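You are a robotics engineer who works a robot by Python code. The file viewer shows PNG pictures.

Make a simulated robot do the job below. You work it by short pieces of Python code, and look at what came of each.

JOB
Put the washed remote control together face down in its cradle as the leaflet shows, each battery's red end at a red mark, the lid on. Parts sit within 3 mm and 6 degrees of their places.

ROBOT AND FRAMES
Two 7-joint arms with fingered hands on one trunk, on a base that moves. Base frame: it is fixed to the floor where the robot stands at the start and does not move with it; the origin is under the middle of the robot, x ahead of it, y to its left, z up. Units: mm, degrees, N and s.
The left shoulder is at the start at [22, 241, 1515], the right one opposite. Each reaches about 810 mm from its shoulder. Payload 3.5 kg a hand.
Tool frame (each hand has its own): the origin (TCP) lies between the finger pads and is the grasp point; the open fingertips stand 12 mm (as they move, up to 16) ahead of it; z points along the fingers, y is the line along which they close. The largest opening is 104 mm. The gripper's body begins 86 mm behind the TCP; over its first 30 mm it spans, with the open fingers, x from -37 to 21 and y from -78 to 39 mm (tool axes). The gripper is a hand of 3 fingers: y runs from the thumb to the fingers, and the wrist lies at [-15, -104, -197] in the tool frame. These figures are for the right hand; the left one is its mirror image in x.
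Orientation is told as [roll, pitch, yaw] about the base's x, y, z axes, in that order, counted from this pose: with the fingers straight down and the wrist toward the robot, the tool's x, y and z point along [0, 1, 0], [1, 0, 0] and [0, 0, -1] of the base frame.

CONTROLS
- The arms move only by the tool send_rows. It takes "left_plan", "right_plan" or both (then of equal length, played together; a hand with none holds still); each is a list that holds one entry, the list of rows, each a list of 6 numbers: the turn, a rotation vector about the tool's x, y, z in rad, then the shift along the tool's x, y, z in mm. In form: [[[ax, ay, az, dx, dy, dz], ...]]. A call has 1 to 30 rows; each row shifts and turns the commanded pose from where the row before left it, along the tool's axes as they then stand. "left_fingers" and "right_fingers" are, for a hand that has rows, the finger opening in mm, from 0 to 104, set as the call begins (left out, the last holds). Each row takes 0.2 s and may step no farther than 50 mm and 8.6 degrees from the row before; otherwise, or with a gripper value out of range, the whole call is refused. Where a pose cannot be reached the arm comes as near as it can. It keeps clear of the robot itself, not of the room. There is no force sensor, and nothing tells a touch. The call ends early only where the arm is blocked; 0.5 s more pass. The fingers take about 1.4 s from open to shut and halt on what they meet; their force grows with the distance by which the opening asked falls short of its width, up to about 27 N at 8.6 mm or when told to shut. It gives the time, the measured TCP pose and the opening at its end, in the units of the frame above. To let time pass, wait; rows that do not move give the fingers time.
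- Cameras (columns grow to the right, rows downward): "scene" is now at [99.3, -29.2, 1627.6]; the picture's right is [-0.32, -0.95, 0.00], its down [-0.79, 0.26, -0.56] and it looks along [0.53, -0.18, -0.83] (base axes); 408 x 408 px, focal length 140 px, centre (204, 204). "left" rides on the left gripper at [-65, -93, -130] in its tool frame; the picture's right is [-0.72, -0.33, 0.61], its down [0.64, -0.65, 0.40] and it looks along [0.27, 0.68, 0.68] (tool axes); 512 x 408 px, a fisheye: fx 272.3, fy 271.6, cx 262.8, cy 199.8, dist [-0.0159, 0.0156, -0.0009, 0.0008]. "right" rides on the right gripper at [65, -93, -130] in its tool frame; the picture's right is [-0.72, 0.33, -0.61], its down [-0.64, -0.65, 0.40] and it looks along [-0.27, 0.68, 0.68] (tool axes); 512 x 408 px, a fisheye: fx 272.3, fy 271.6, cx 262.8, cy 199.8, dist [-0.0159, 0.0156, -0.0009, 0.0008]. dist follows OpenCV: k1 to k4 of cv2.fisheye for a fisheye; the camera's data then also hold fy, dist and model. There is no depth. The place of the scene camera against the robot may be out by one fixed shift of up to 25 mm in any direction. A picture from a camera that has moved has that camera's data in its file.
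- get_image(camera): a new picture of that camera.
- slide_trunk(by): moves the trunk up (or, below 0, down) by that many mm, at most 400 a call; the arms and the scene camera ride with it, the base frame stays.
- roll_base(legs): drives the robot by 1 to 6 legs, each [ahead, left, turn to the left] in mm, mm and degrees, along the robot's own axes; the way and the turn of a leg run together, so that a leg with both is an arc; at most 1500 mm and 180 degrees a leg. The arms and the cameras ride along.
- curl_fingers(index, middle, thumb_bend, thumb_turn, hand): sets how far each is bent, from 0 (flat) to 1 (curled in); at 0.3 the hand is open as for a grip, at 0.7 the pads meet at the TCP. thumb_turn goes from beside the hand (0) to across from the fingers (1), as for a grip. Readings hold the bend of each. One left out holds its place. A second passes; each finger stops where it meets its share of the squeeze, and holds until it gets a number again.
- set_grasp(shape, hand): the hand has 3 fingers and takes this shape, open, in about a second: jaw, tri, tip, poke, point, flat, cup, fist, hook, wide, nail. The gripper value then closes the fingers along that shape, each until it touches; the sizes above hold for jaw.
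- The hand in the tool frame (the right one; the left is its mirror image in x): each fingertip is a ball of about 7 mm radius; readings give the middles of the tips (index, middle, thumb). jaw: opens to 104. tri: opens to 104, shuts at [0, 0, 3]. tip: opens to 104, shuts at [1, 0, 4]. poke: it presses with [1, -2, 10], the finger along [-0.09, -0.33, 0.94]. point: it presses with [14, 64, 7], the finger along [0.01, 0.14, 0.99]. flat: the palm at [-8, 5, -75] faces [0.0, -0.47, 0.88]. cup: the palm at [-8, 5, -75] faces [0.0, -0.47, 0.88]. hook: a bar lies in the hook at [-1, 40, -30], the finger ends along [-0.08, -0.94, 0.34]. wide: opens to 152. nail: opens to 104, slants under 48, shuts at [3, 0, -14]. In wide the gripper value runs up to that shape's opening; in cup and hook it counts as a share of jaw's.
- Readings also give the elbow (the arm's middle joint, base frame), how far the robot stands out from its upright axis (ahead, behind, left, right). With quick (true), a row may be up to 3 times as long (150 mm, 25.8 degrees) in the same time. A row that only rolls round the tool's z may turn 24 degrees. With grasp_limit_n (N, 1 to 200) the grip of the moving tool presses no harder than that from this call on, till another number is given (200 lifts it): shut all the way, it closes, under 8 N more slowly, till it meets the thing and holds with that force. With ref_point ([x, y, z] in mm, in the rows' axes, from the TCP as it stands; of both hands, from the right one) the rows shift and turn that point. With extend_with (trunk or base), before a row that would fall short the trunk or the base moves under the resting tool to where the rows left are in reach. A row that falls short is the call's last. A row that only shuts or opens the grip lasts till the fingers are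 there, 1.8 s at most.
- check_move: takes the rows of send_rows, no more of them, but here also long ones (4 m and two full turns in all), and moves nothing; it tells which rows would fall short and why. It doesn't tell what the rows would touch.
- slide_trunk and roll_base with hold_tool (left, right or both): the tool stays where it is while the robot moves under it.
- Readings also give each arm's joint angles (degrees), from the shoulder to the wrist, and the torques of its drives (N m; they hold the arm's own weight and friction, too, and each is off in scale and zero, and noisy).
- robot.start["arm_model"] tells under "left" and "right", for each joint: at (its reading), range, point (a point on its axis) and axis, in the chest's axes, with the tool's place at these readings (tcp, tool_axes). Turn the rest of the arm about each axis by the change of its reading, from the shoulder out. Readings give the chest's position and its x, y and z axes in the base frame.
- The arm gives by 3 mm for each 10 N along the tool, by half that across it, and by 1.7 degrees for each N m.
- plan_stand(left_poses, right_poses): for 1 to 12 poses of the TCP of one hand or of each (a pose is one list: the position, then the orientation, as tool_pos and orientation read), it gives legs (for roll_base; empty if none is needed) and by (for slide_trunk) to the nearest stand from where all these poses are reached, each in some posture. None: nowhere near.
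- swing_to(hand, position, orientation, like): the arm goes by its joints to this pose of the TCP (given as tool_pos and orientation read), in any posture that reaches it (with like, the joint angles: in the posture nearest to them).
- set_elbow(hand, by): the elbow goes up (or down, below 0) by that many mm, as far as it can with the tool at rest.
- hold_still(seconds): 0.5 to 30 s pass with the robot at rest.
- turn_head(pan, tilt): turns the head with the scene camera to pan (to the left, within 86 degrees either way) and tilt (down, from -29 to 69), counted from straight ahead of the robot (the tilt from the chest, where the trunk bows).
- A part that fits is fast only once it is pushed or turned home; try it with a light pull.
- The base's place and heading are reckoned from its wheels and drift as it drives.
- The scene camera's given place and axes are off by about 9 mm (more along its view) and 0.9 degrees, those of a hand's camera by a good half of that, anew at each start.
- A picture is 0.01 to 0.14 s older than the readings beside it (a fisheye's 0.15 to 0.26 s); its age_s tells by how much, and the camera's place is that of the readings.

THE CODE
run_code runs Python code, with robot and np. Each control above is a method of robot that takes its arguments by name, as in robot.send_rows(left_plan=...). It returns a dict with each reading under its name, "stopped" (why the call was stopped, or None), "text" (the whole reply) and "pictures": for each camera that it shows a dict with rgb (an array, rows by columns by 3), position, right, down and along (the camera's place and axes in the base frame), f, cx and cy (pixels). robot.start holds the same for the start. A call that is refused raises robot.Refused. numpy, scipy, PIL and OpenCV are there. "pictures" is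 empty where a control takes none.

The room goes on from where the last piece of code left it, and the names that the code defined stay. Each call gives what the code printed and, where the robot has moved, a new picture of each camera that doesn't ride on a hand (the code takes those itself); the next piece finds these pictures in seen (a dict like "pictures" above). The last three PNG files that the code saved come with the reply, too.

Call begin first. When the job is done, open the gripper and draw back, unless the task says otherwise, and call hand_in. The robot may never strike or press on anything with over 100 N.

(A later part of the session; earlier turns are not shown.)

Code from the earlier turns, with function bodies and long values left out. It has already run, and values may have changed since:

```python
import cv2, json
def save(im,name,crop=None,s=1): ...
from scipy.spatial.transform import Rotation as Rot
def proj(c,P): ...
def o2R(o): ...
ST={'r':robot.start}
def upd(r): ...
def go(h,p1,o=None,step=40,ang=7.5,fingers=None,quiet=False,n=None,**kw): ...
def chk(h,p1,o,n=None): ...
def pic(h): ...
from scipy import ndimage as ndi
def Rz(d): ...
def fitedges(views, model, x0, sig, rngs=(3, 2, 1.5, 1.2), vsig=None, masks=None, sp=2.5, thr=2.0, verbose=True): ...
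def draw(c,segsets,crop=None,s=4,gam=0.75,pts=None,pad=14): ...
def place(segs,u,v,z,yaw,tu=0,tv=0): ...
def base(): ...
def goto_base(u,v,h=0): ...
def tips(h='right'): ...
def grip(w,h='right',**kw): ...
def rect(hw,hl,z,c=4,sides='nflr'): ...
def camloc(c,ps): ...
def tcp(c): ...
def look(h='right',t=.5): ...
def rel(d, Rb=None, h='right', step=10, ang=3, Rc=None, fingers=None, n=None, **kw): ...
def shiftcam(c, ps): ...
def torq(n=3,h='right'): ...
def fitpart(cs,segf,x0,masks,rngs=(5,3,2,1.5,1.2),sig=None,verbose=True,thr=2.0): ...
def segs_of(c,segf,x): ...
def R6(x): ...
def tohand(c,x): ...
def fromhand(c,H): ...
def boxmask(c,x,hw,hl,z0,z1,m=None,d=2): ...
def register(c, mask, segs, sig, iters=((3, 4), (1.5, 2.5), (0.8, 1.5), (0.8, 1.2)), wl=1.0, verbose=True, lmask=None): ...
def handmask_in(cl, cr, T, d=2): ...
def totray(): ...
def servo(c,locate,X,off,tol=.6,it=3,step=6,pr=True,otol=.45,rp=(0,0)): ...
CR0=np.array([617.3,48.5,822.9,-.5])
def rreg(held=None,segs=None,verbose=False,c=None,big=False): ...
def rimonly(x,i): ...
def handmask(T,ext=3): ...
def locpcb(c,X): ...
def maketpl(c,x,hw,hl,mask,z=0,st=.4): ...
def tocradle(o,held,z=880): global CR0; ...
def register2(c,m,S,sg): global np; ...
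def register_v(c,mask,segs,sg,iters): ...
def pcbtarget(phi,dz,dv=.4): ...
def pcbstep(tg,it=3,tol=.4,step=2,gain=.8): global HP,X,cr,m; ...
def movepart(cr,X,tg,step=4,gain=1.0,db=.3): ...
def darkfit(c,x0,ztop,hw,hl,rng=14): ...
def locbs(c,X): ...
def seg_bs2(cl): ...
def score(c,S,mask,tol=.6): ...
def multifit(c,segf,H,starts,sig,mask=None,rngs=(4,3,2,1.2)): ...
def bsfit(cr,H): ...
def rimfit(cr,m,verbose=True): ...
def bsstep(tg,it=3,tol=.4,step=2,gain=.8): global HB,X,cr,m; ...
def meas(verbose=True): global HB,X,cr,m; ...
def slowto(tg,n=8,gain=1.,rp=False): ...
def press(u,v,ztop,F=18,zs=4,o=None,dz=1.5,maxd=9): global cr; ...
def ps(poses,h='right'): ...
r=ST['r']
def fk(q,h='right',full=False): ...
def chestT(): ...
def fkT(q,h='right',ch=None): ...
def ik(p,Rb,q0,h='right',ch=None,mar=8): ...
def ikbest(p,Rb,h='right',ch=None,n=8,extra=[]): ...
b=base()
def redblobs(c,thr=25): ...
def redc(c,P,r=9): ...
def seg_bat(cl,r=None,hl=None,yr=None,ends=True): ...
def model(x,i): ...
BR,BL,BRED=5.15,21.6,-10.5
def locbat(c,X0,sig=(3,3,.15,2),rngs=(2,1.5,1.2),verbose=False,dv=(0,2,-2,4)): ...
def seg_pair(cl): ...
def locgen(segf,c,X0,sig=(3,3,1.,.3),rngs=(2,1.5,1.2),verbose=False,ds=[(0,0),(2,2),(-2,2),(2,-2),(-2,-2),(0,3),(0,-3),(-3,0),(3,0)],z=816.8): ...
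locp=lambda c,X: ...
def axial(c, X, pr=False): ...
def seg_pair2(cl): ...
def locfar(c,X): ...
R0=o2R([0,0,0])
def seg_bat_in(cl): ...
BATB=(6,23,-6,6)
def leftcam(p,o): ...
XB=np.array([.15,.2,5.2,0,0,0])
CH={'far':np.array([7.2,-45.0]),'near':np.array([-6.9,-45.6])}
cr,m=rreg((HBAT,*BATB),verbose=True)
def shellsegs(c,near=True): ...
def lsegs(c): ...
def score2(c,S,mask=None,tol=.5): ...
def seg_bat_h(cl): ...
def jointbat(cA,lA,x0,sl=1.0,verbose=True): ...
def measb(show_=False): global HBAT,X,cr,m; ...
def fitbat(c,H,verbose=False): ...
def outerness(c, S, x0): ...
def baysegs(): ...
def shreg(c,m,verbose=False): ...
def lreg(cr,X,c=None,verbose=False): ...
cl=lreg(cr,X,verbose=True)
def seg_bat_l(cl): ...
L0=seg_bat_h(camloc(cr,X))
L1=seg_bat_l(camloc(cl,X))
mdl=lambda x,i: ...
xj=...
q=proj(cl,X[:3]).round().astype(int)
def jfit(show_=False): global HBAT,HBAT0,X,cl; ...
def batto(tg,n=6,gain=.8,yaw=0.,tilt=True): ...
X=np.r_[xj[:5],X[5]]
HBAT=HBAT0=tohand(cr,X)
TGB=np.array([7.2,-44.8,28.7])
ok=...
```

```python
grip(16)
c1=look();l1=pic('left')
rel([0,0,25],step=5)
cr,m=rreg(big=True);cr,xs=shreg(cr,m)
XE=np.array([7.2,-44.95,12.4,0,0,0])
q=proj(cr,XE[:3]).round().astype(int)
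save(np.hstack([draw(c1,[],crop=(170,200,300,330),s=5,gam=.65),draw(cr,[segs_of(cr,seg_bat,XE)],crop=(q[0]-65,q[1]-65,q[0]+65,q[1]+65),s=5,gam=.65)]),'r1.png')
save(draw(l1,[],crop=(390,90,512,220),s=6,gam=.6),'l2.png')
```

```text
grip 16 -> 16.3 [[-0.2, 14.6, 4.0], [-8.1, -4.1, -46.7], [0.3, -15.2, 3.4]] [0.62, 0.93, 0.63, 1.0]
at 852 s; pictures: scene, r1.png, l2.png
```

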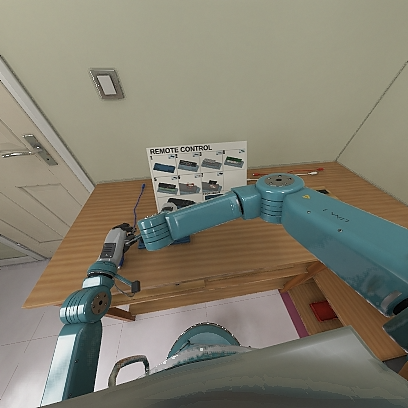

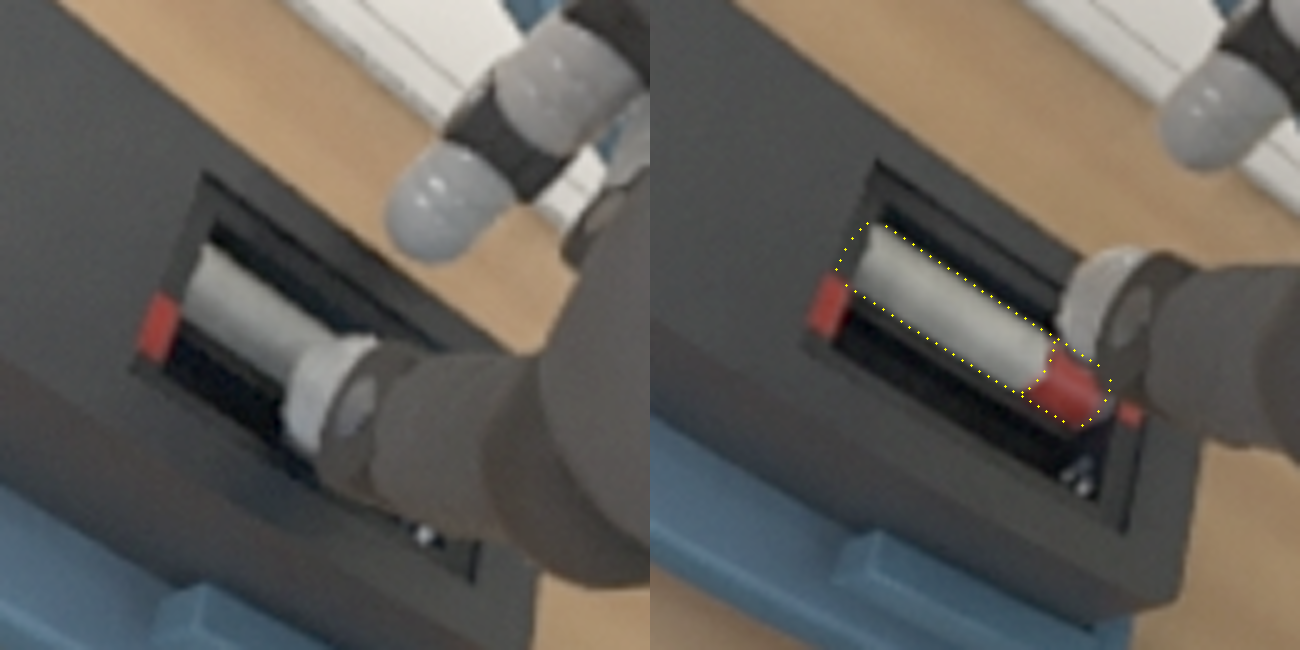

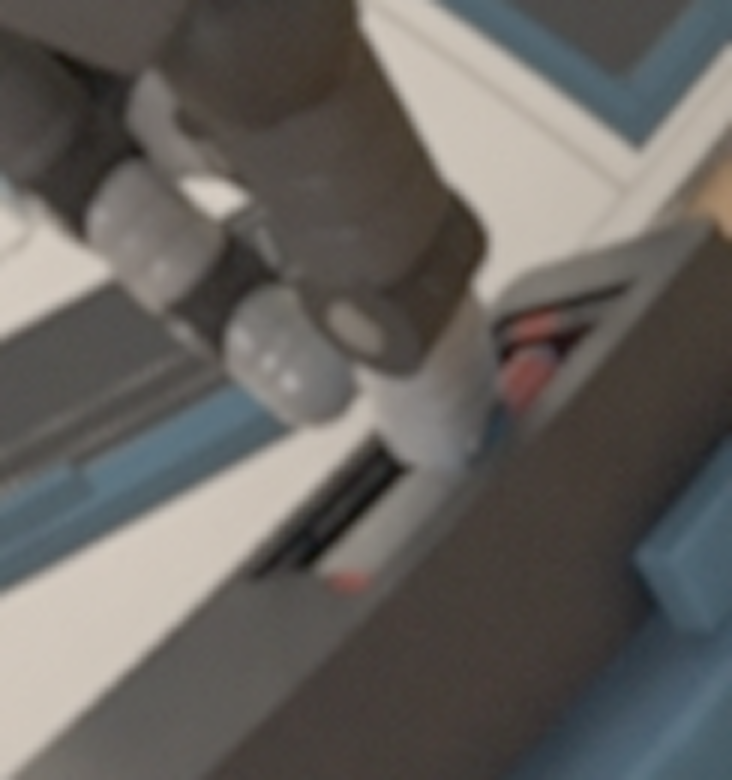

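```python
XE1=fitpart(cr,lambda cl_:seg_bat(cl_)[:8],XE[:5],None,rngs=(1.5,1.2),sig=[.3,1,1,1,1]);print(XE1.round(2))
go('left',(595,215,905),(0,-50,-30),step=15)
go('right',(615,-40,890),(0,0,0),step=15)
r=upd(robot.turn_head(pan=70,tilt=35));save(r['pictures']['scene'],'s.png',None,2)
upd(robot.turn_head(pan=-10,tilt=45))
cp,cR=chestT();b=base();q=np.array(ST['r']['right_joint angles'])
for bu,bv in ((129,100),(150,100),(150,60),(150,140)):
    ch=(cp+[bu-b[0],bv-b[1],0],cR);q1=q.copy();log=[]
    for yw in range(0,181,20):
        q1,e,mg=ik(np.array([609,-1,870 if yw<180 else 853.]),o2R([0,0,yw])if yw<180 else Rz(177)@o2R([0,-5,0]),q1,ch=ch);log.append((round(e,1),round(mg)))
    print(bu,bv,log,q1.round())
```

```text
fit [  7.49 -44.77  11.96   0.28  -0.23] sd [0.26 0.28 0.38 0.62 0.83] n/med [(38, 0.35)]
[  7.49 -44.77  11.96   0.28  -0.23]
left p [595.1 212.2 905.6] o [  0.  -50.2 -29.7] w 0.0 q [-13.2, 58.8, -7.4, 120.6, 49.4, 6.3, -0.9] elb [ 166.  450. 1016.] t 853.7 stopped None
right p [616.3 -39.3 889.8] o [0.  0.1 0.3] w 16.2 q [84.1, 14.8, -91.1, 105.8, 38.3, -90.0, 91.3] elb [ 492. -335. 1099.] t 855.3 stopped None
Traceback (most recent call last):
  File "code145", line 4, in <module>
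    r=upd(robot.turn_head(pan=70,tilt=35));save(r['pictures']['scene'],'s.png',None,2)
                                                ~~~~~~~~~~~~~^^^^^^^^^
KeyError: 'scene'
at 857 s; pictures: scene
```

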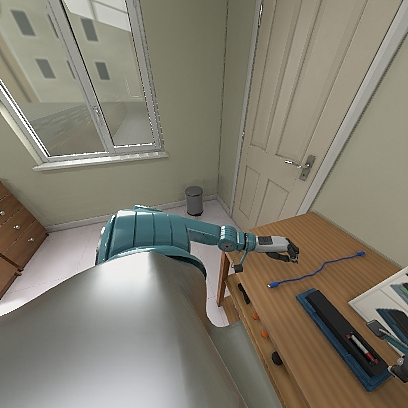

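```python
upd(robot.turn_head(pan=-10,tilt=45))
cp,cR=chestT();b=base();q=np.array(ST['r']['right_joint angles'])
for bu,bv in ((129,60),(129,100),(129,140),(129,200)):
    ch=(cp+[bu-b[0],bv-b[1],0],cR);q1=q.copy();log=[]
    for yw in range(0,181,20):
        q1,e,mg=ik(np.array([609,-1,880 if yw<180 else 853.]),o2R([0,0,yw])if yw<180 else Rz(177)@o2R([0,-5,0]),q1,ch=ch);log.append((round(float(e),1),round(mg)))
    print(bu,bv,log,q1.round())
```

```text
129 60 [(0.0, 29), (0.0, 28), (0.0, 31), (0.0, 37), (0.0, 46), (0.0, 47), (0.0, 38), (0.0, 29), (0.0, 20), (0.2, 6)] [  88.   -8. -105.   24.  122. -109. -144.]
129 100 [(0.0, 25), (0.0, 25), (0.0, 28), (0.0, 35), (0.0, 44), (0.0, 46), (0.0, 37), (0.0, 28), (0.0, 20), (0.0, 9)] [  90.    2. -108.   38.  125. -106. -142.]
129 140 [(0.0, 22), (0.0, 23), (0.0, 27), (0.0, 34), (0.0, 44), (0.0, 44), (0.0, 35), (0.0, 27), (0.0, 20), (0.0, 11)] [  91.    9. -109.   45.  125. -104. -143.]
129 200 [(0.0, 19), (0.0, 22), (0.0, 27), (0.0, 36), (0.0, 45), (0.0, 41), (0.0, 33), (0.0, 25), (0.0, 19), (0.0, 11)] [  93.   18. -111.   50.  124. -104. -146.]
at 859 s; pictures: scene
```

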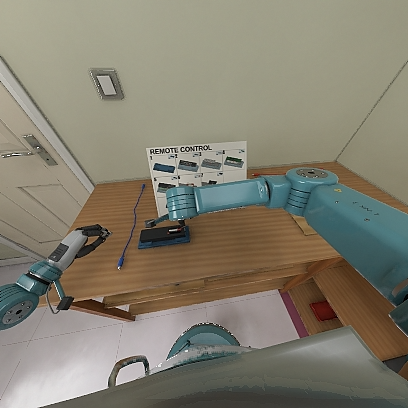

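```python
goto_base(135,140)
go('right',(610,0,895),(0,0,0),step=20)
chk('right',(610,0,895),(0,0,90))
go('right',(610,0,895),(0,0,90),ang=7)
chk('right',(610,0,895),(0,0,177))
```

```text
base [129.  129.8   0.2] None
right p [609.4   2.7 895.1] o [ 0.   0.1 -0.2] w 16.2 q [84.4, 41.7, -91.2, 124.1, 38.2, -83.7, 86.2] elb [ 444. -287. 1114.] t 862.8 stopped None
every row is in reach
right p [607.9  -1.8 895. ] o [-0.2 -0.3 90.3] w 16.2 q [88.6, 46.8, -91.2, 97.6, 109.3, -54.9, -49.3] elb [ 430. -307. 1132.] t 865.9 stopped None
every row is in reach
at 866 s; pictures: scene
```

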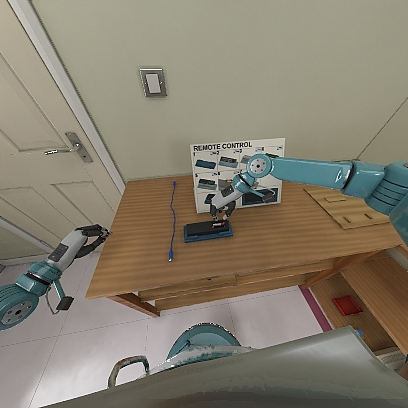

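```python
go('right',(610,0,895),(0,0,177),ang=7)
chk('right',(608,0,853),(0,0,177));chk('right',(608,0,853),Rz(177)@o2R([0,-5,0]));chk('right',(608,0,853),(0,0,184))
chk('left',(615,140,890),(0,-50,-30));go('left',(615,140,890),(0,-50,-30),step=20)
c=shiftcam(look(),CR0);cl=shiftcam(look('left'),CR0);print(c['position'])
save(draw(c,[shellsegs(c),baysegs()],crop=(0,0,512,408),s=2.2),'r1.png');save(draw(cl,[lsegs(cl)],crop=(200,0,512,408),s=2.5),'l.png')
```

```text
right p [611.    0.2 896.7] o [  0.1  -0.1 176.7] w 16.2 q [90.8, 16.5, -92.4, 60.3, 113.4, -107.3, -130.0] elb [ 502. -162. 1132.] t 868.9 stopped None
every row is in reach
every row is in reach
every row is in reach
every row is in reach
left p [616.  139.7 890.5] o [  0.1 -50.  -29.9] w 0.0 q [-0.2, 1.2, -24.4, 118.1, 13.8, -23.4, -15.7] elb [186. 366. 872.] t 872.0 stopped None
[  80.24151375 -111.87572554  205.41506502]
at 873 s; pictures: scene, r1.png, l.png
```

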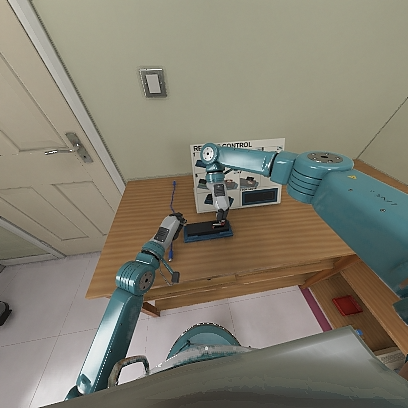

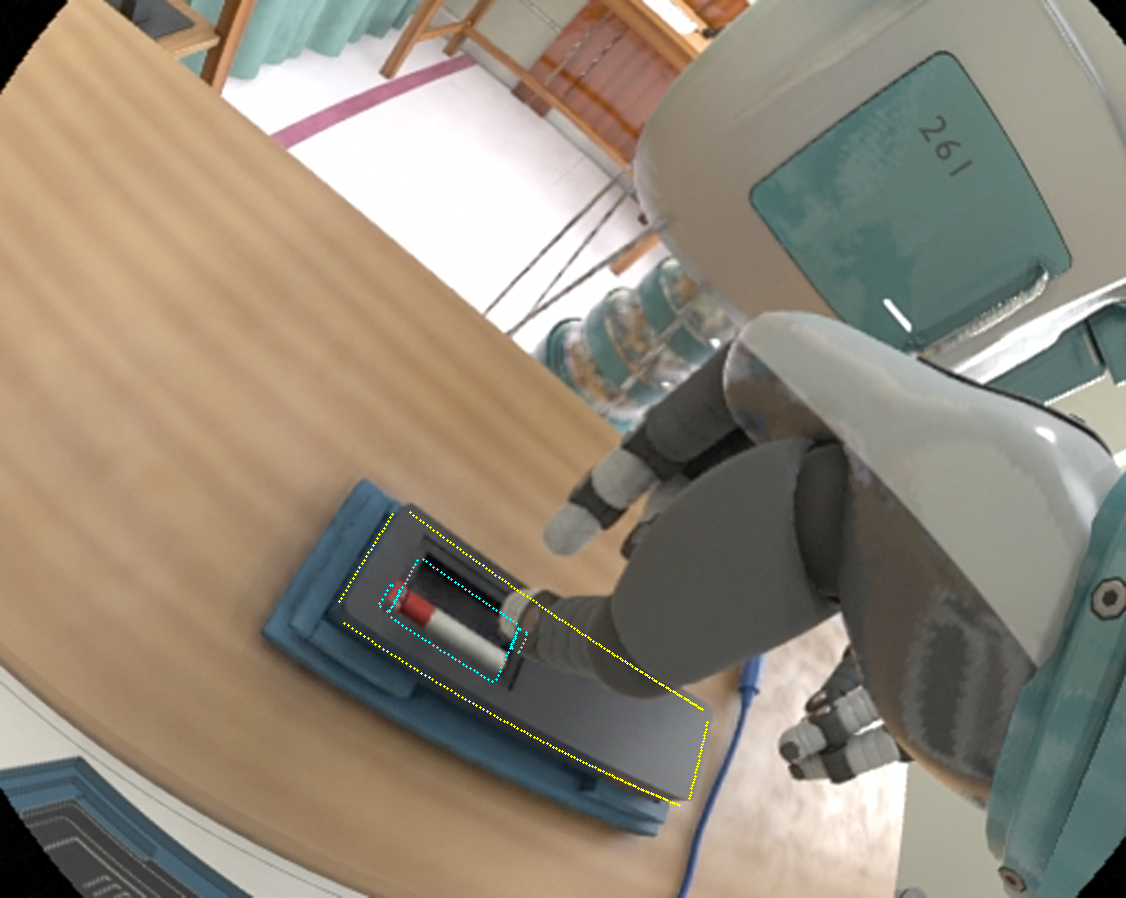

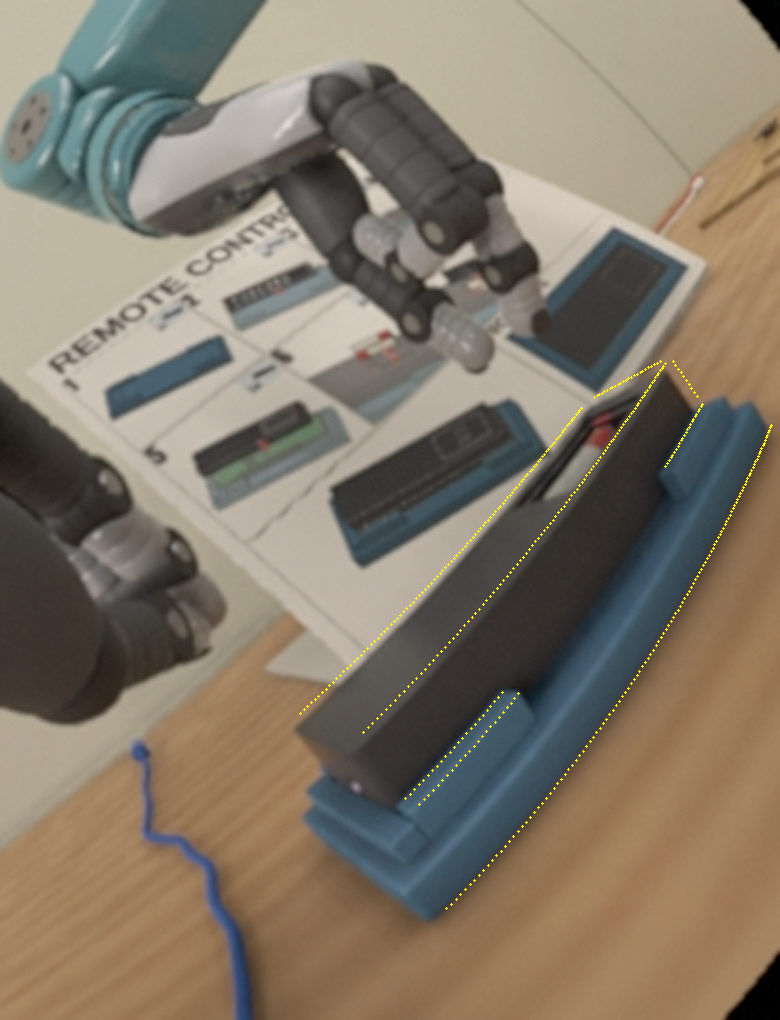

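```python
C180=c
go('left',(585,385,910),(0,-50,-30),step=25)
go('right',(610,0,900),(0,0,90),ang=8);go('right',(610,-60,910),(0,0,0),ang=8)
goto_base(129,-40)
totray()
grip(24)
go('right',[600,-790,862],[0,0,-.4],step=25)
c=look();XB2=locgen(seg_bat,c,[584,-778,0,-.4],sig=(3,3,1,1),verbose=True,ds=[(a,b) for a in range(-9,10,3) for b in range(-8,9,4)],z=816.5)
save(draw(c,[segs_of(c,seg_bat,XB2)],s=6,pad=40),'r1.png')
```

```text
left p [583.9 381.5 911.2] o [ -0.1 -50.1 -30.3] w 0.0 q [-17.4, 56.8, -3.9, 124.4, 47.3, 4.3, -0.8] elb [ 157.  628. 1013.] t 875.5 stopped None
right p [609.4   1.2 901.9] o [-0.2  0.2 90.1] w 16.2 q [89.8, 46.2, -91.9, 97.8, 109.2, -55.1, -47.7] elb [ 432. -303. 1139.] t 878.1 stopped None
right p [608.8 -61.5 911.3] o [0.  0.1 0.2] w 16.2 q [91.2, 54.6, -95.3, 127.8, 42.8, -75.3, 80.8] elb [ 405. -332. 1142.] t 881.0 stopped None
base [128.1 -39.1  -0.5] None
base [ 127.7 -283.2   -0.3] None
grip 24 -> 23.4 [[0.0, 18.9, 4.1], [-8.1, -4.1, -46.7], [-0.6, -20.8, 2.6]] [0.6, 0.93, 0.61, 1.0]
right p [ 598.8 -790.5  861.2] o [ 0.1  0.1 -0.1] w 23.4 q [81.0, 88.7, -93.5, 98.6, 74.8, -33.1, 18.2] elb [ 233. -825. 1162.] t 890.3 stopped None
[(61.9, [578.21, -780.5, 815.9, -1.1]), (51.0, [578.16, -776.45, 816.22, -1.03]), (49.2, [578.21, -769.24, 816.53, -1.11])]
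at 891 s; pictures: scene, r1.png
```

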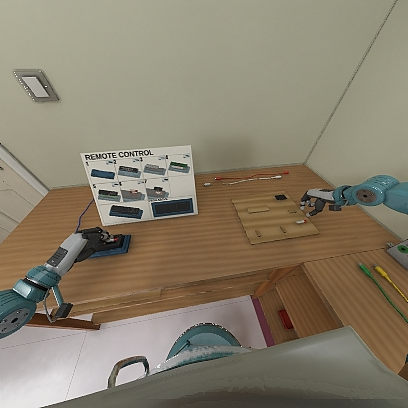

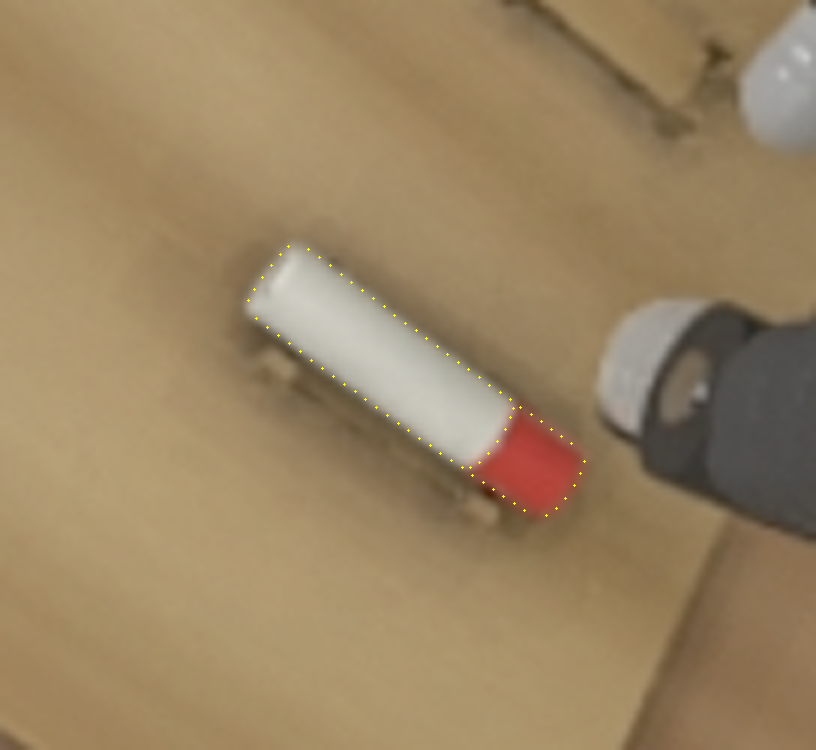

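```python
def axial(c,X):
    cl_=camloc(c,X);a0=np.arctan2(cl_[2],cl_[0]);ys=np.arange(-20,0,.1);out=[]
    Rm=R6(np.r_[X,0,0][:6]);img=np.asarray(c['rgb']).astype(np.float32)
    for a in a0+np.linspace(-.9,.9,13):
        P=np.c_[np.full_like(ys,BR*np.cos(a)),ys,np.full_like(ys,BR*np.sin(a))]@Rm.T+X[:3];uv=proj(c,P).astype(np.float32)
        g=cv2.remap(img[...,1],uv[None,:,0],uv[None,:,1],cv2.INTER_CUBIC)[0];r=cv2.remap(img[...,0],uv[None,:,0],uv[None,:,1],cv2.INTER_CUBIC)[0]
        d=ndi.gaussian_filter1d(g,5,order=1);i=np.arange(len(ys));lo=np.maximum(i-20,0);hi=np.minimum(i+20,len(ys)-1)
        d=d*((r-g)[lo]>50)*((r-g)[hi]<20)*(g[hi]>100)
        if d.max()>0: out.append(ys[d.argmax()]-BRED)
    return np.median(out) if len(out)>=2 else None
def locb2(c,X0):
    x=locgen(seg_bat,c,np.r_[X0[:3],-1.1],sig=(3,3,.7,.5),z=816.3);d=axial(c,x)
    if d is not None and abs(d)>.4: x[1]+=d
    print('   bat',x.round(2),d);return x
c,XB2=servo(c,locb2,XB2,[1.2,-.3,15,0],it=1,step=6)
c,XB2=servo(c,locb2,XB2,[1.2,-.3,6.5,0],it=2,step=3)
T0=torq(2);print(T0)
save(draw(c,[segs_of(c,seg_bat,XB2)],s=6,pad=40),'r1.png')
```

```text
bat [ 578.8  -780.47  815.94   -0.99] -1.9999999999998934
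  err [-0.18  0.93  0.91] [ 0.05  0.1  -0.22] tq [5.24, 3.61, 5.3, -0.38, -0.08, 0.38, 0.19]
   bat [ 579.59 -780.93  815.96   -1.14] -3.599999999999916
  err [ 0.56 -0.29 -0.51] [-0.02  0.   -0.12] tq [4.96, 4.2, 5.27, -0.26, -0.1, 0.38, 0.2]
[ 4.945  4.225  5.225 -0.305 -0.11   0.39   0.2  ]
at 896 s; pictures: scene, r1.png
```

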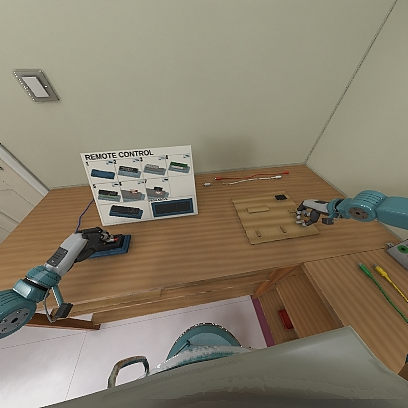

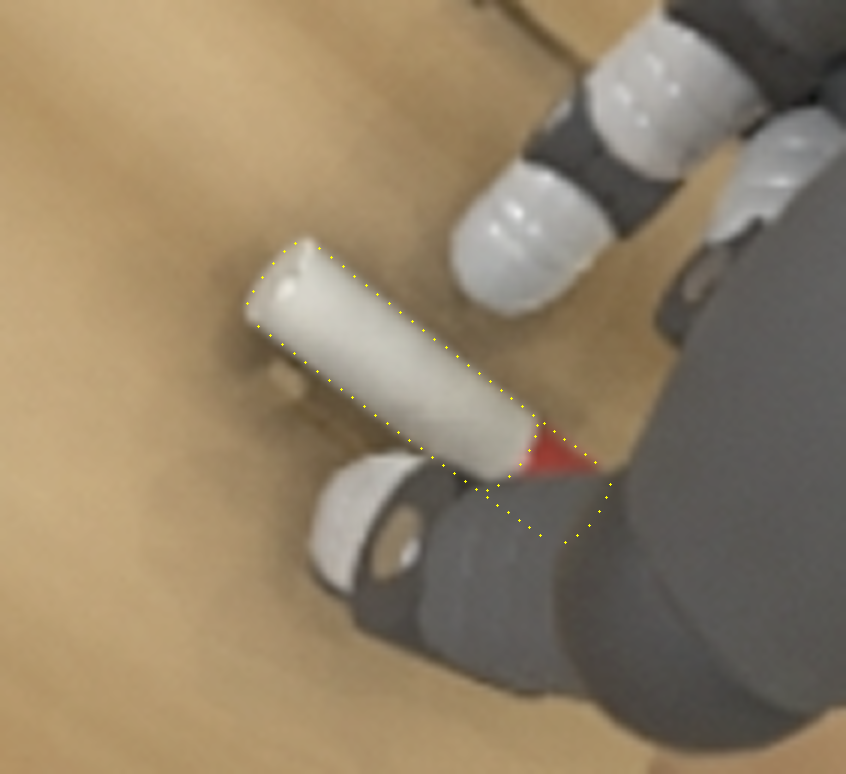

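```python
for k in range(5):
    rel([0,0,-.9],n=3);c=look();XB2=locb2(c,XB2);e=tcp(c)[0]-XB2[:3];tq=np.array(ST['r']['right_joint torques']);print(e.round(2),(tq-T0).round(2))
    if e[2]<3.9 or tq[2]-T0[2]<-.3: break
PRE2=c
if 2.4<e[2]<4.8 and abs(e[1])<2.5 and abs(e[0]-1)<1.8:
    grip(0,grasp_limit_n=5);c1=look()
    rel([0,0,8],step=2);print(tips(),ST['r']['right_width']);c=look()
    save(np.hstack([draw(q,[segs_of(PRE2,seg_bat,XB2)] if q is not c else [],crop=(180,210,300,330),s=4) for q in (PRE2,c1,c)]),'r1.png')
```

```text
bat [ 577.74 -780.5   815.74   -1.14] -0.04999999999986571
[ 1.89 -0.79  4.92] [-0.04 -0.17 -0.02 -0.02  0.01 -0.02  0.  ]
   bat [ 579.33 -781.79  816.2    -0.96] -4.199999999999925
[ 2.71 -0.66  4.05] [ 0.07  0.12  0.01 -0.04 -0.01  0.    0.02]
   bat [ 579.32 -781.7   815.8    -1.02] -1.9999999999998934
[ 2.81 -0.82  3.8 ] [-0.5   0.08 -0.61  0.13  0.04 -0.12  0.01]
at 900 s; pictures: scene
```

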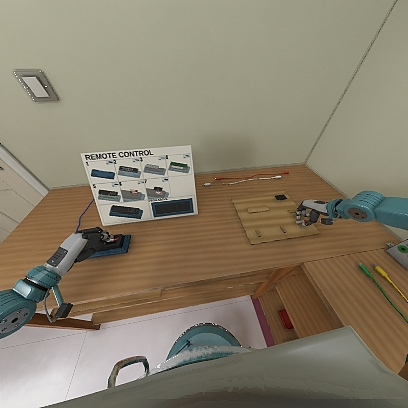

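```python
for k in range(4):
    rel([(1.2-e[0])*.8,(-.5-e[1])*.5,np.clip(3.9-e[2],-.7,.5)+(.3 if k==0 else 0)],n=3);c=look();XB2=locb2(c,XB2);e=tcp(c)[0]-XB2[:3];tq=np.array(ST['r']['right_joint torques']);print(e.round(2),(tq-T0).round(2))
    if 3<e[2]<4.4 and abs(e[0]-1.2)<1 and abs(e[1]+.3)<1.3: break
PRE2=c
if 2.4<e[2]<4.6 and abs(e[1])<2.5 and abs(e[0]-1)<1.5:
    grip(0,grasp_limit_n=5);c1=look()
    rel([0,0,8],step=2);print(tips(),ST['r']['right_width']);c=look()
    save(np.hstack([draw(q,[segs_of(PRE2,seg_bat,XB2)] if q is not c else [],crop=(180,210,300,330),s=4) for q in (PRE2,c1,c)]),'r1.png')
```

```text
bat [ 578.3  -781.28  816.01   -1.27] 1.3500311979441904e-13
[1.57 0.15 4.05] [ 0.1  -0.02 -0.1   0.01  0.    0.    0.  ]
grip 0 -> 2.6 [[0.6, 7.2, 4.3], [-8.1, -3.8, -56.2], [0.4, -12.6, 2.8]] [0.67, 0.99, 0.66, 1.0]
[[  0.6   7.2   4.3]
 [ -8.1  -3.8 -56.2]
 [  0.4 -12.6   2.8]] 2.6
at 905 s; pictures: scene, r1.png
```

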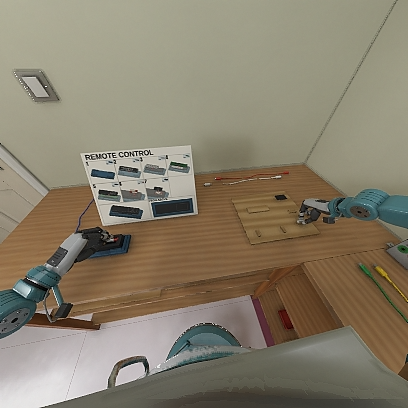

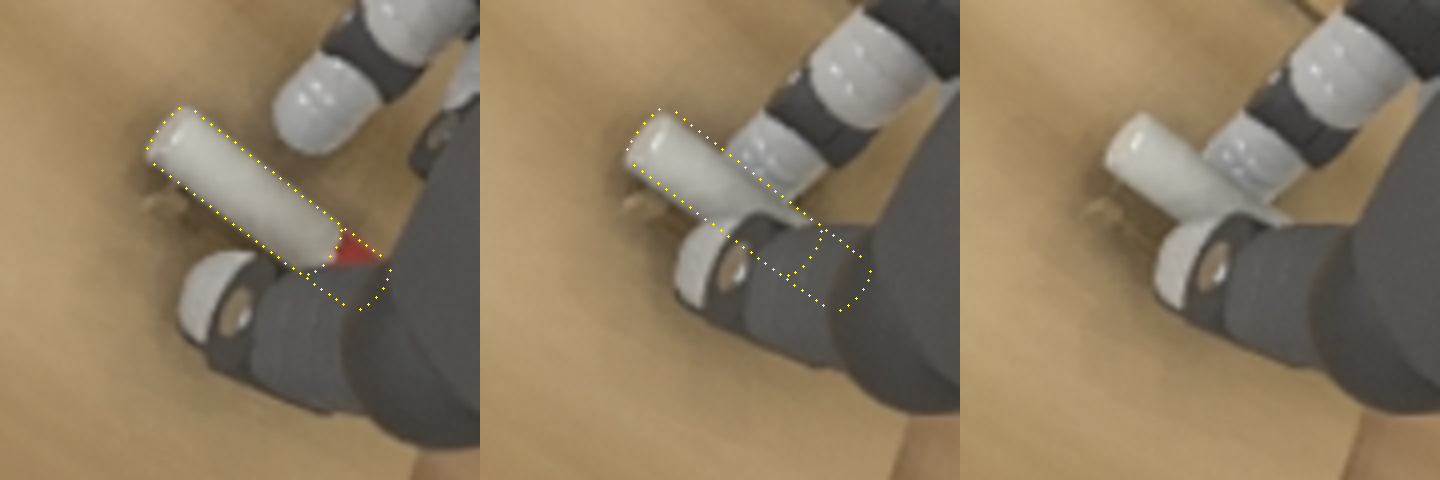

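```python
rel([0,0,45],step=6)
c=look();HBAT0=(np.array([0.3,-2.4,3.2]),R0.T@Rz(1));XH=fitbat(c,HBAT0,True);HBAT=HBAT0=tohand(c,XH);print(HBAT[0].round(2),(HBAT[1]@[0,1,0]).round(3))
im0=draw(c,[segs_of(c,seg_bat,XH)],crop=(190,210,300,320),s=6)
go('right',[605,-470,880],[0,0,0],step=20,quiet=True);print(tips()[[0,2]],ST['r']['right_width'])
goto_base(134,140);print(tips()[[0,2]],ST['r']['right_width'])
go('right',(608,-30,880),(0,0,90),ang=5);go('right',(608,-3,880),(0,0,178),ang=5);print(tips()[[0,2]],ST['r']['right_width'])
go('left',(615,140,890),(0,-50,-30),step=20)
c=shiftcam(look(),CR0)
save(np.hstack([im0,draw(c,[segs_of(c,seg_bat,fromhand(c,HBAT))],crop=(190,210,300,320),s=6)]),'r0.png')
save(draw(c,[shellsegs(c),baysegs()],crop=(100,180,400,408),s=3.5),'r1.png')
```

```text
fit [ 575.73 -781.89  870.54    0.77    0.08    0.11] sd [0.15 0.1  0.1  0.56 0.2  0.01] n/med [(13, 0.08)]
[-0.18 -2.96  3.2 ] [ 0.999 -0.035 -0.   ]
[[  0.6   7.2   4.3]
 [  0.4 -12.6   2.8]] 2.6
base [128.8 143.4  -0.1] None
[[  0.6   7.2   4.3]
 [  0.4 -14.    3.4]] 2.6
right p [607.2 -28.4 880.6] o [-0.1  0.  89.8] w 2.6 q [85.9, 49.4, -90.1, 95.1, 110.7, -56.2, -55.2] elb [ 414. -311. 1126.] t 918.3 stopped None
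right p [608.5  -3.6 880.8] o [  0.   -0.1 178.3] w 2.6 q [89.1, 16.3, -92.0, 58.8, 111.0, -107.6, -133.2] elb [ 493. -158. 1124.] t 922.9 stopped None
[[  0.6   7.2   4.3]
 [  0.2 -12.9   2.4]] 2.6
left p [614.9 139.7 887.7] o [  0.  -50.1 -30.1] w 0.0 q [0.5, 1.1, -24.8, 116.9, 13.0, -22.6, -14.8] elb [185. 376. 871.] t 926.0 stopped None
at 927 s; pictures: scene, r0.png, r1.png
```

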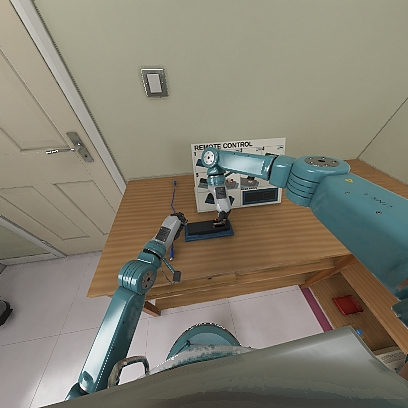

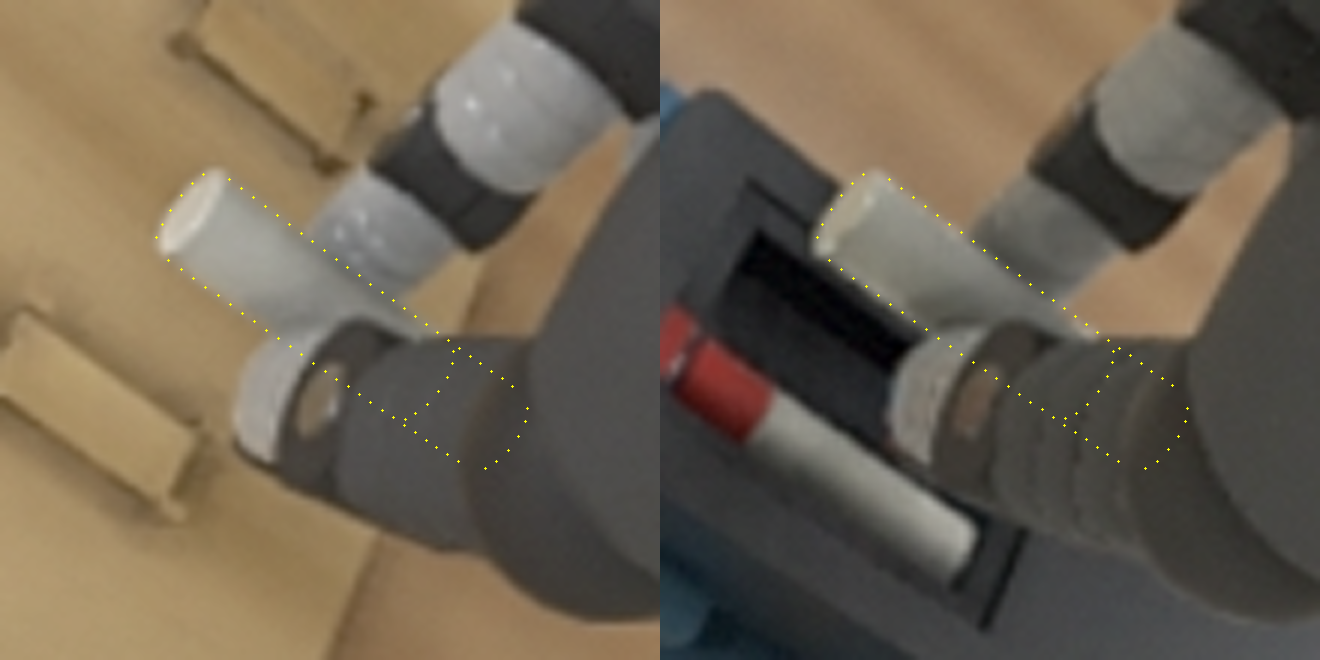

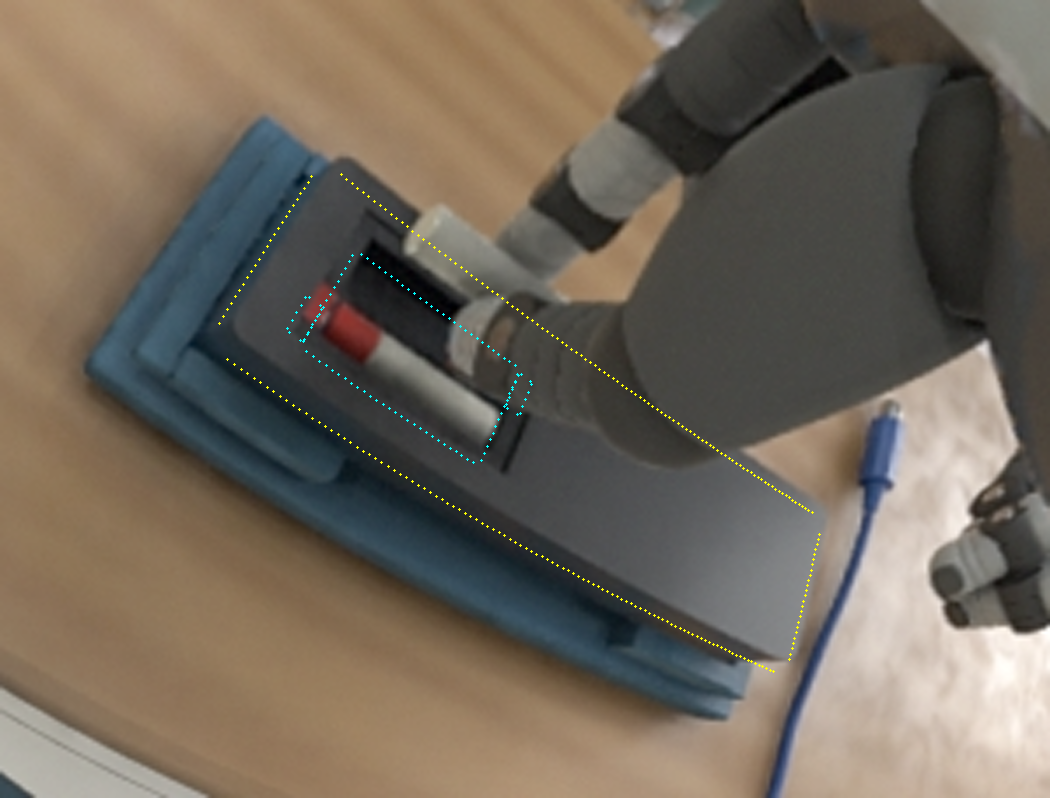

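```python
def segs180(c):
    S=place(rect(24,84.9,14.8,5,'nrl')+rect(23.9,84.9,14.7,5,'f'),*XB)
    S+=[((38.3,-95,-22.6),(38.3,95,-22.6)),((-34,100,-11.7),(34,100,-11.7))]+[((25,-47,0),(25,-83,0))]
    S+=[((-34,-100,-22.6),(34,-100,-22.6))] if c['position'][1]<-100 else [((-34,-100,-11.7),(34,-100,-11.7))]
    return S
def bay180(c):
    S=place(rect(12.6,23,0,1.5,'nlr'),.15,-45.3,18.3,0)+place(rect(4.4,2.0,0,.6),7.15,-70.45,18.45,0)
    return S
def reg180(search=0,verbose=False):
    global CR0
    c0=look();c=shiftcam(c0,CR0);m=boxmask(c,fromhand(c,HBAT),*BATB,m=handmask(tips()),d=2) if HBAT else handmask(tips())
    S=segs180(c)+bay180(c);x0=np.zeros(4)
    g=np.arange(-search,search+.1,1.5) if search else np.arange(-2,2.1,1)
    best=max(((score(c,place(S,a,b,0,0),m,.9),a,b) for a in g for b in g));x0[:2]=best[1:]
    x,_=fitedges([c],lambda x,i:place(S,*x),x0,[2,2,1,.6 if search else .2],rngs=(3,2,1.5,1.2),masks=[m],thr=1.5,sp=1.5,verbose=verbose)
    if search:
        c1=shiftcam(c,x);yaw=CR0[3]+x[3];z=CR0[2];CR0=np.r_[c0['position']-Rz(yaw)@c1['position'],yaw];CR0[2]=z;print('CR0',CR0.round(2))
    S=bay180(c)+place(rect(24,84.9,14.8,5,'r'),*XB)+[((-23.85,-78,20),(-23.85,-10,20))]
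    y,_=fitedges([c],lambda y,i:place(S,y[0],y[1],x[2],x[3]),x[:2],[.5,.5],rngs=(1.5,1.2,1.2),masks=[m],thr=1.5,sp=1.,verbose=verbose)
    return shiftcam(c,[y[0],y[1],x[2],x[3]]),m,np.r_[x,y]
cr,m,xs=reg180(9,True);X=fitbat(cr,HBAT0,True);print(X.round(2))
save(draw(cr,[segs180(cr),bay180(cr),segs_of(cr,seg_bat,np.r_[XE1,0])],crop=(110,200,370,400),s=4.5),'r1.png')
cl=lreg(cr,X,verbose=True);q=proj(cl,X[:3]).round().astype(int)
save(draw(cl,[segs_of(cl,seg_bat,X),lsegs(cl),baysegs()[4:]],crop=(q[0]-55,q[1]-45,min(512,q[0]+75),q[1]+75),s=7,gam=.6),'l2.png')
```

```text
fit [-4.15  1.54  0.48 -0.36] sd [0.03 0.03 0.08 0.02] n/med [(398, 0.12)]
CR0 [612.4   45.74 822.24  -1.57]
fit [-3.99  1.63] sd [0.07 0.03] n/med [(93, 0.2)]
fit [   0.22  -49.55   53.79 -181.45    0.09   -0.14] sd [0.16 0.1  0.1  0.6  0.2  0.01] n/med [(13, 0.14)]
[   0.22  -49.55   53.79 -181.45    0.09   -0.14]
reg [ 0.04  1.15 -0.  ] [-6.34  2.83  7.11] leaf 16234 0.013 edges 320 0.21
fit [ 0.12 -1.75 -0.25] sd [0.37 0.47 0.14] n/med [(131, 0.11)]
at 928 s; pictures: scene, r1.png, l2.png
```

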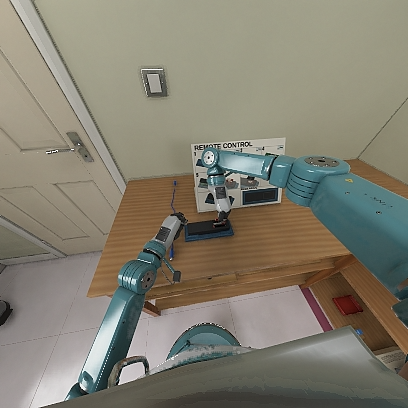

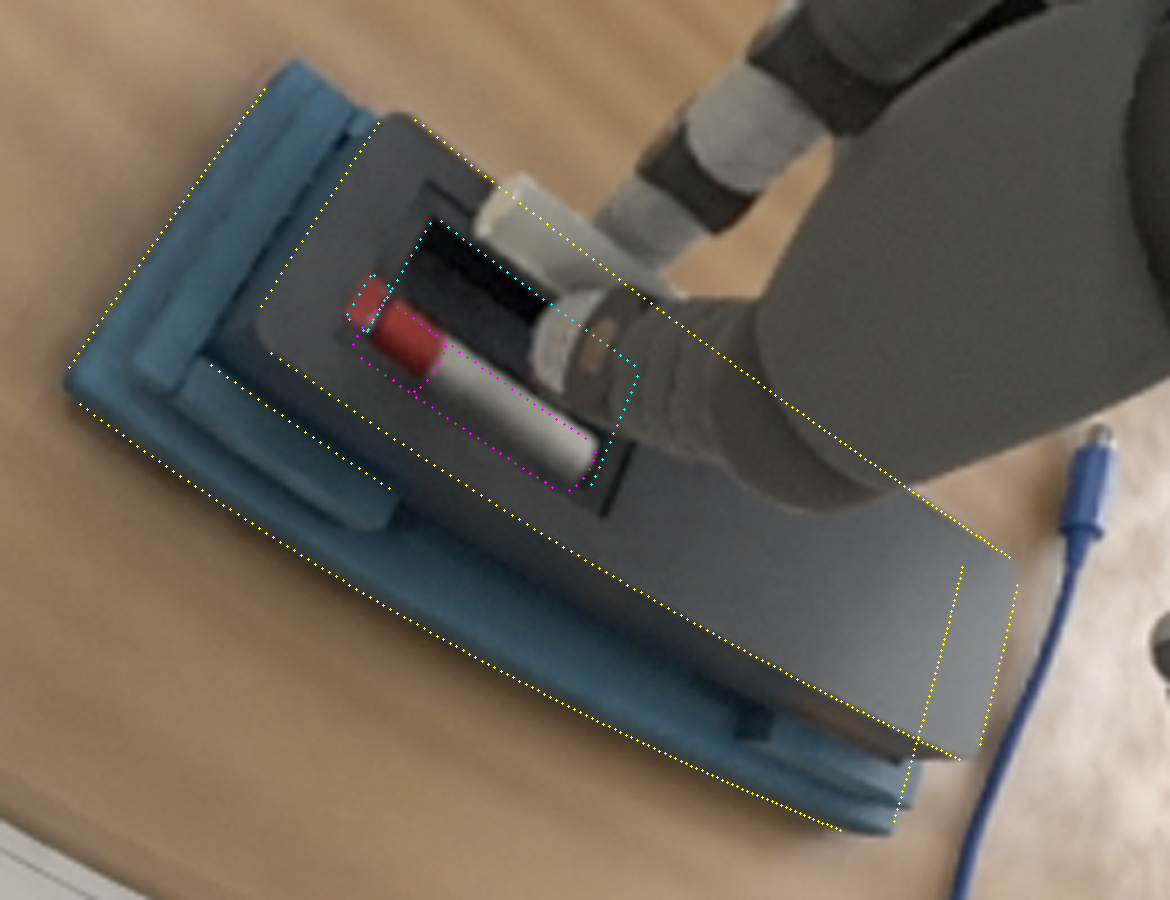

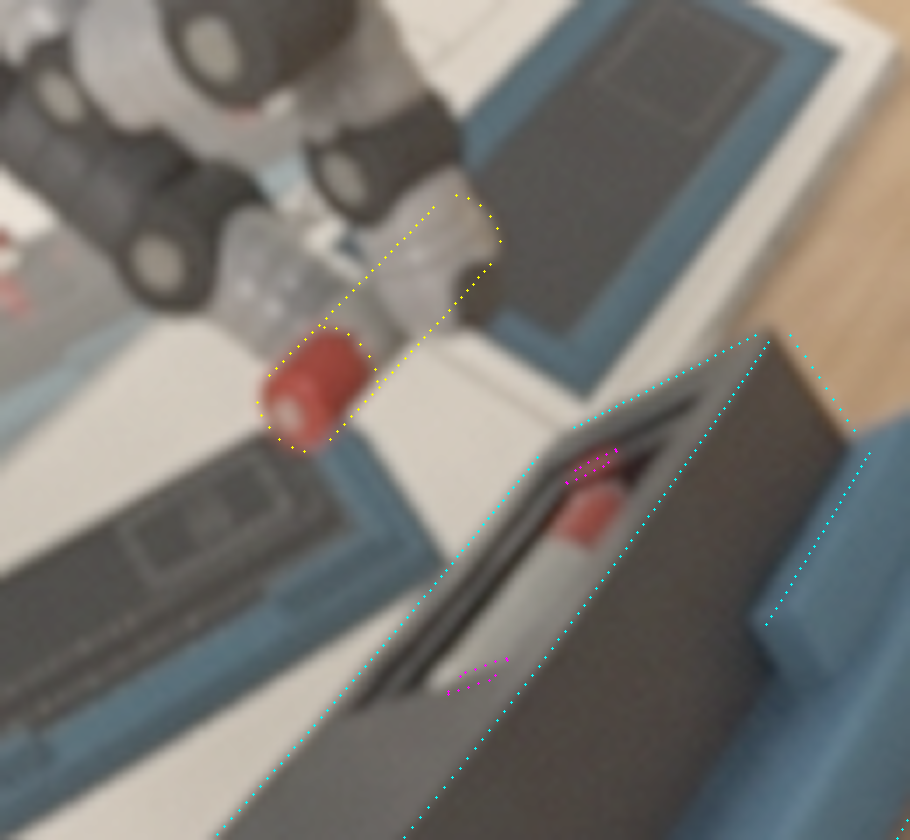

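```python
def seg_bat_l(cl):
    S=seg_bat(cl);out=[];sg=1 if cl[1]>0 else -1
    for a,b in S[:2]: out+=[((a[0],20*sg,a[2]),(a[0],8*sg,a[2]))]
    return out+(S[8:] if sg>0 else S[2:])
def measb(show_=False):
    global cr,m,X,HBAT
    cr,m,xs=reg180();X=fitbat(cr,HBAT0);HBAT=tohand(cr,X)
    print('shell',xs.round(2),'bat',X[:5].round(2),'inhand',HBAT[0].round(2),(HBAT[1]@[0,1,0]).round(3),'tcp',tcp(cr)[0].round(2),'tips',tips()[[0,2]].tolist(),'tq',np.round(ST['r']['right_joint torques'][:4],2),'q6',ST['r']['right_joint angles'][5])
    if show_:
        q=proj(cr,X[:3]).round().astype(int);save(draw(cr,[segs_of(cr,seg_bat,X),segs180(cr)+bay180(cr)],crop=(q[0]-75,q[1]-60,q[0]+55,q[1]+65),s=8,gam=.65),'r1.png')
HBAT=tohand(cr,X);jfit()
p,Rr=tcp(cr);Rb=Rot.from_euler('y',4,degrees=True).as_matrix()@Rz(1.2)@Rr
rel(np.array([-6.9,-45.8,40])-Rb@HBAT[0]-p,Rb,Rc=Rr,n=8)
measb();jfit()
TGB=np.array([-6.9,-45.8,34.5]);batto(TGB,n=6,yaw=180);measb(True);jfit(True)
```

```text
joint [   0.75  -49.77   54.53 -181.73    0.56    0.21    0.05   -0.19]
shell [ 0.   -0.31  1.02 -0.06  0.3  -0.24] bat [ -6.4  -46.85  39.72 180.     0.47] inhand [ 0.48 -4.61  2.45] [ 1.     0.021 -0.009] tcp [-10.85 -46.47  42.47] tips [[0.6, 7.2, 4.3], [0.2, -12.9, 2.4]] tq [14.54  0.29  3.64 -0.08] q6 -109.8
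  joint [ -6.13 -46.93  39.93 179.76   1.11   0.19   0.15  -0.28]
shell [ 1.11 -0.67  1.36 -0.11  1.34 -0.57] bat [ -6.71 -44.35  35.26 183.65   1.13] inhand [ 0.22 -5.13  2.25] [ 0.999 -0.043 -0.024] tcp [-11.7  -44.24  37.83] tips [[1.6, 6.1, 5.6], [0.2, -12.9, 2.4]] tq [14.47  0.05  3.6  -0.14] q6 -109.4
  joint [ -6.52 -44.51  35.71 184.5    1.82   0.34   0.33  -0.29]
at 934 s; pictures: scene, r1.png, l2.png
```

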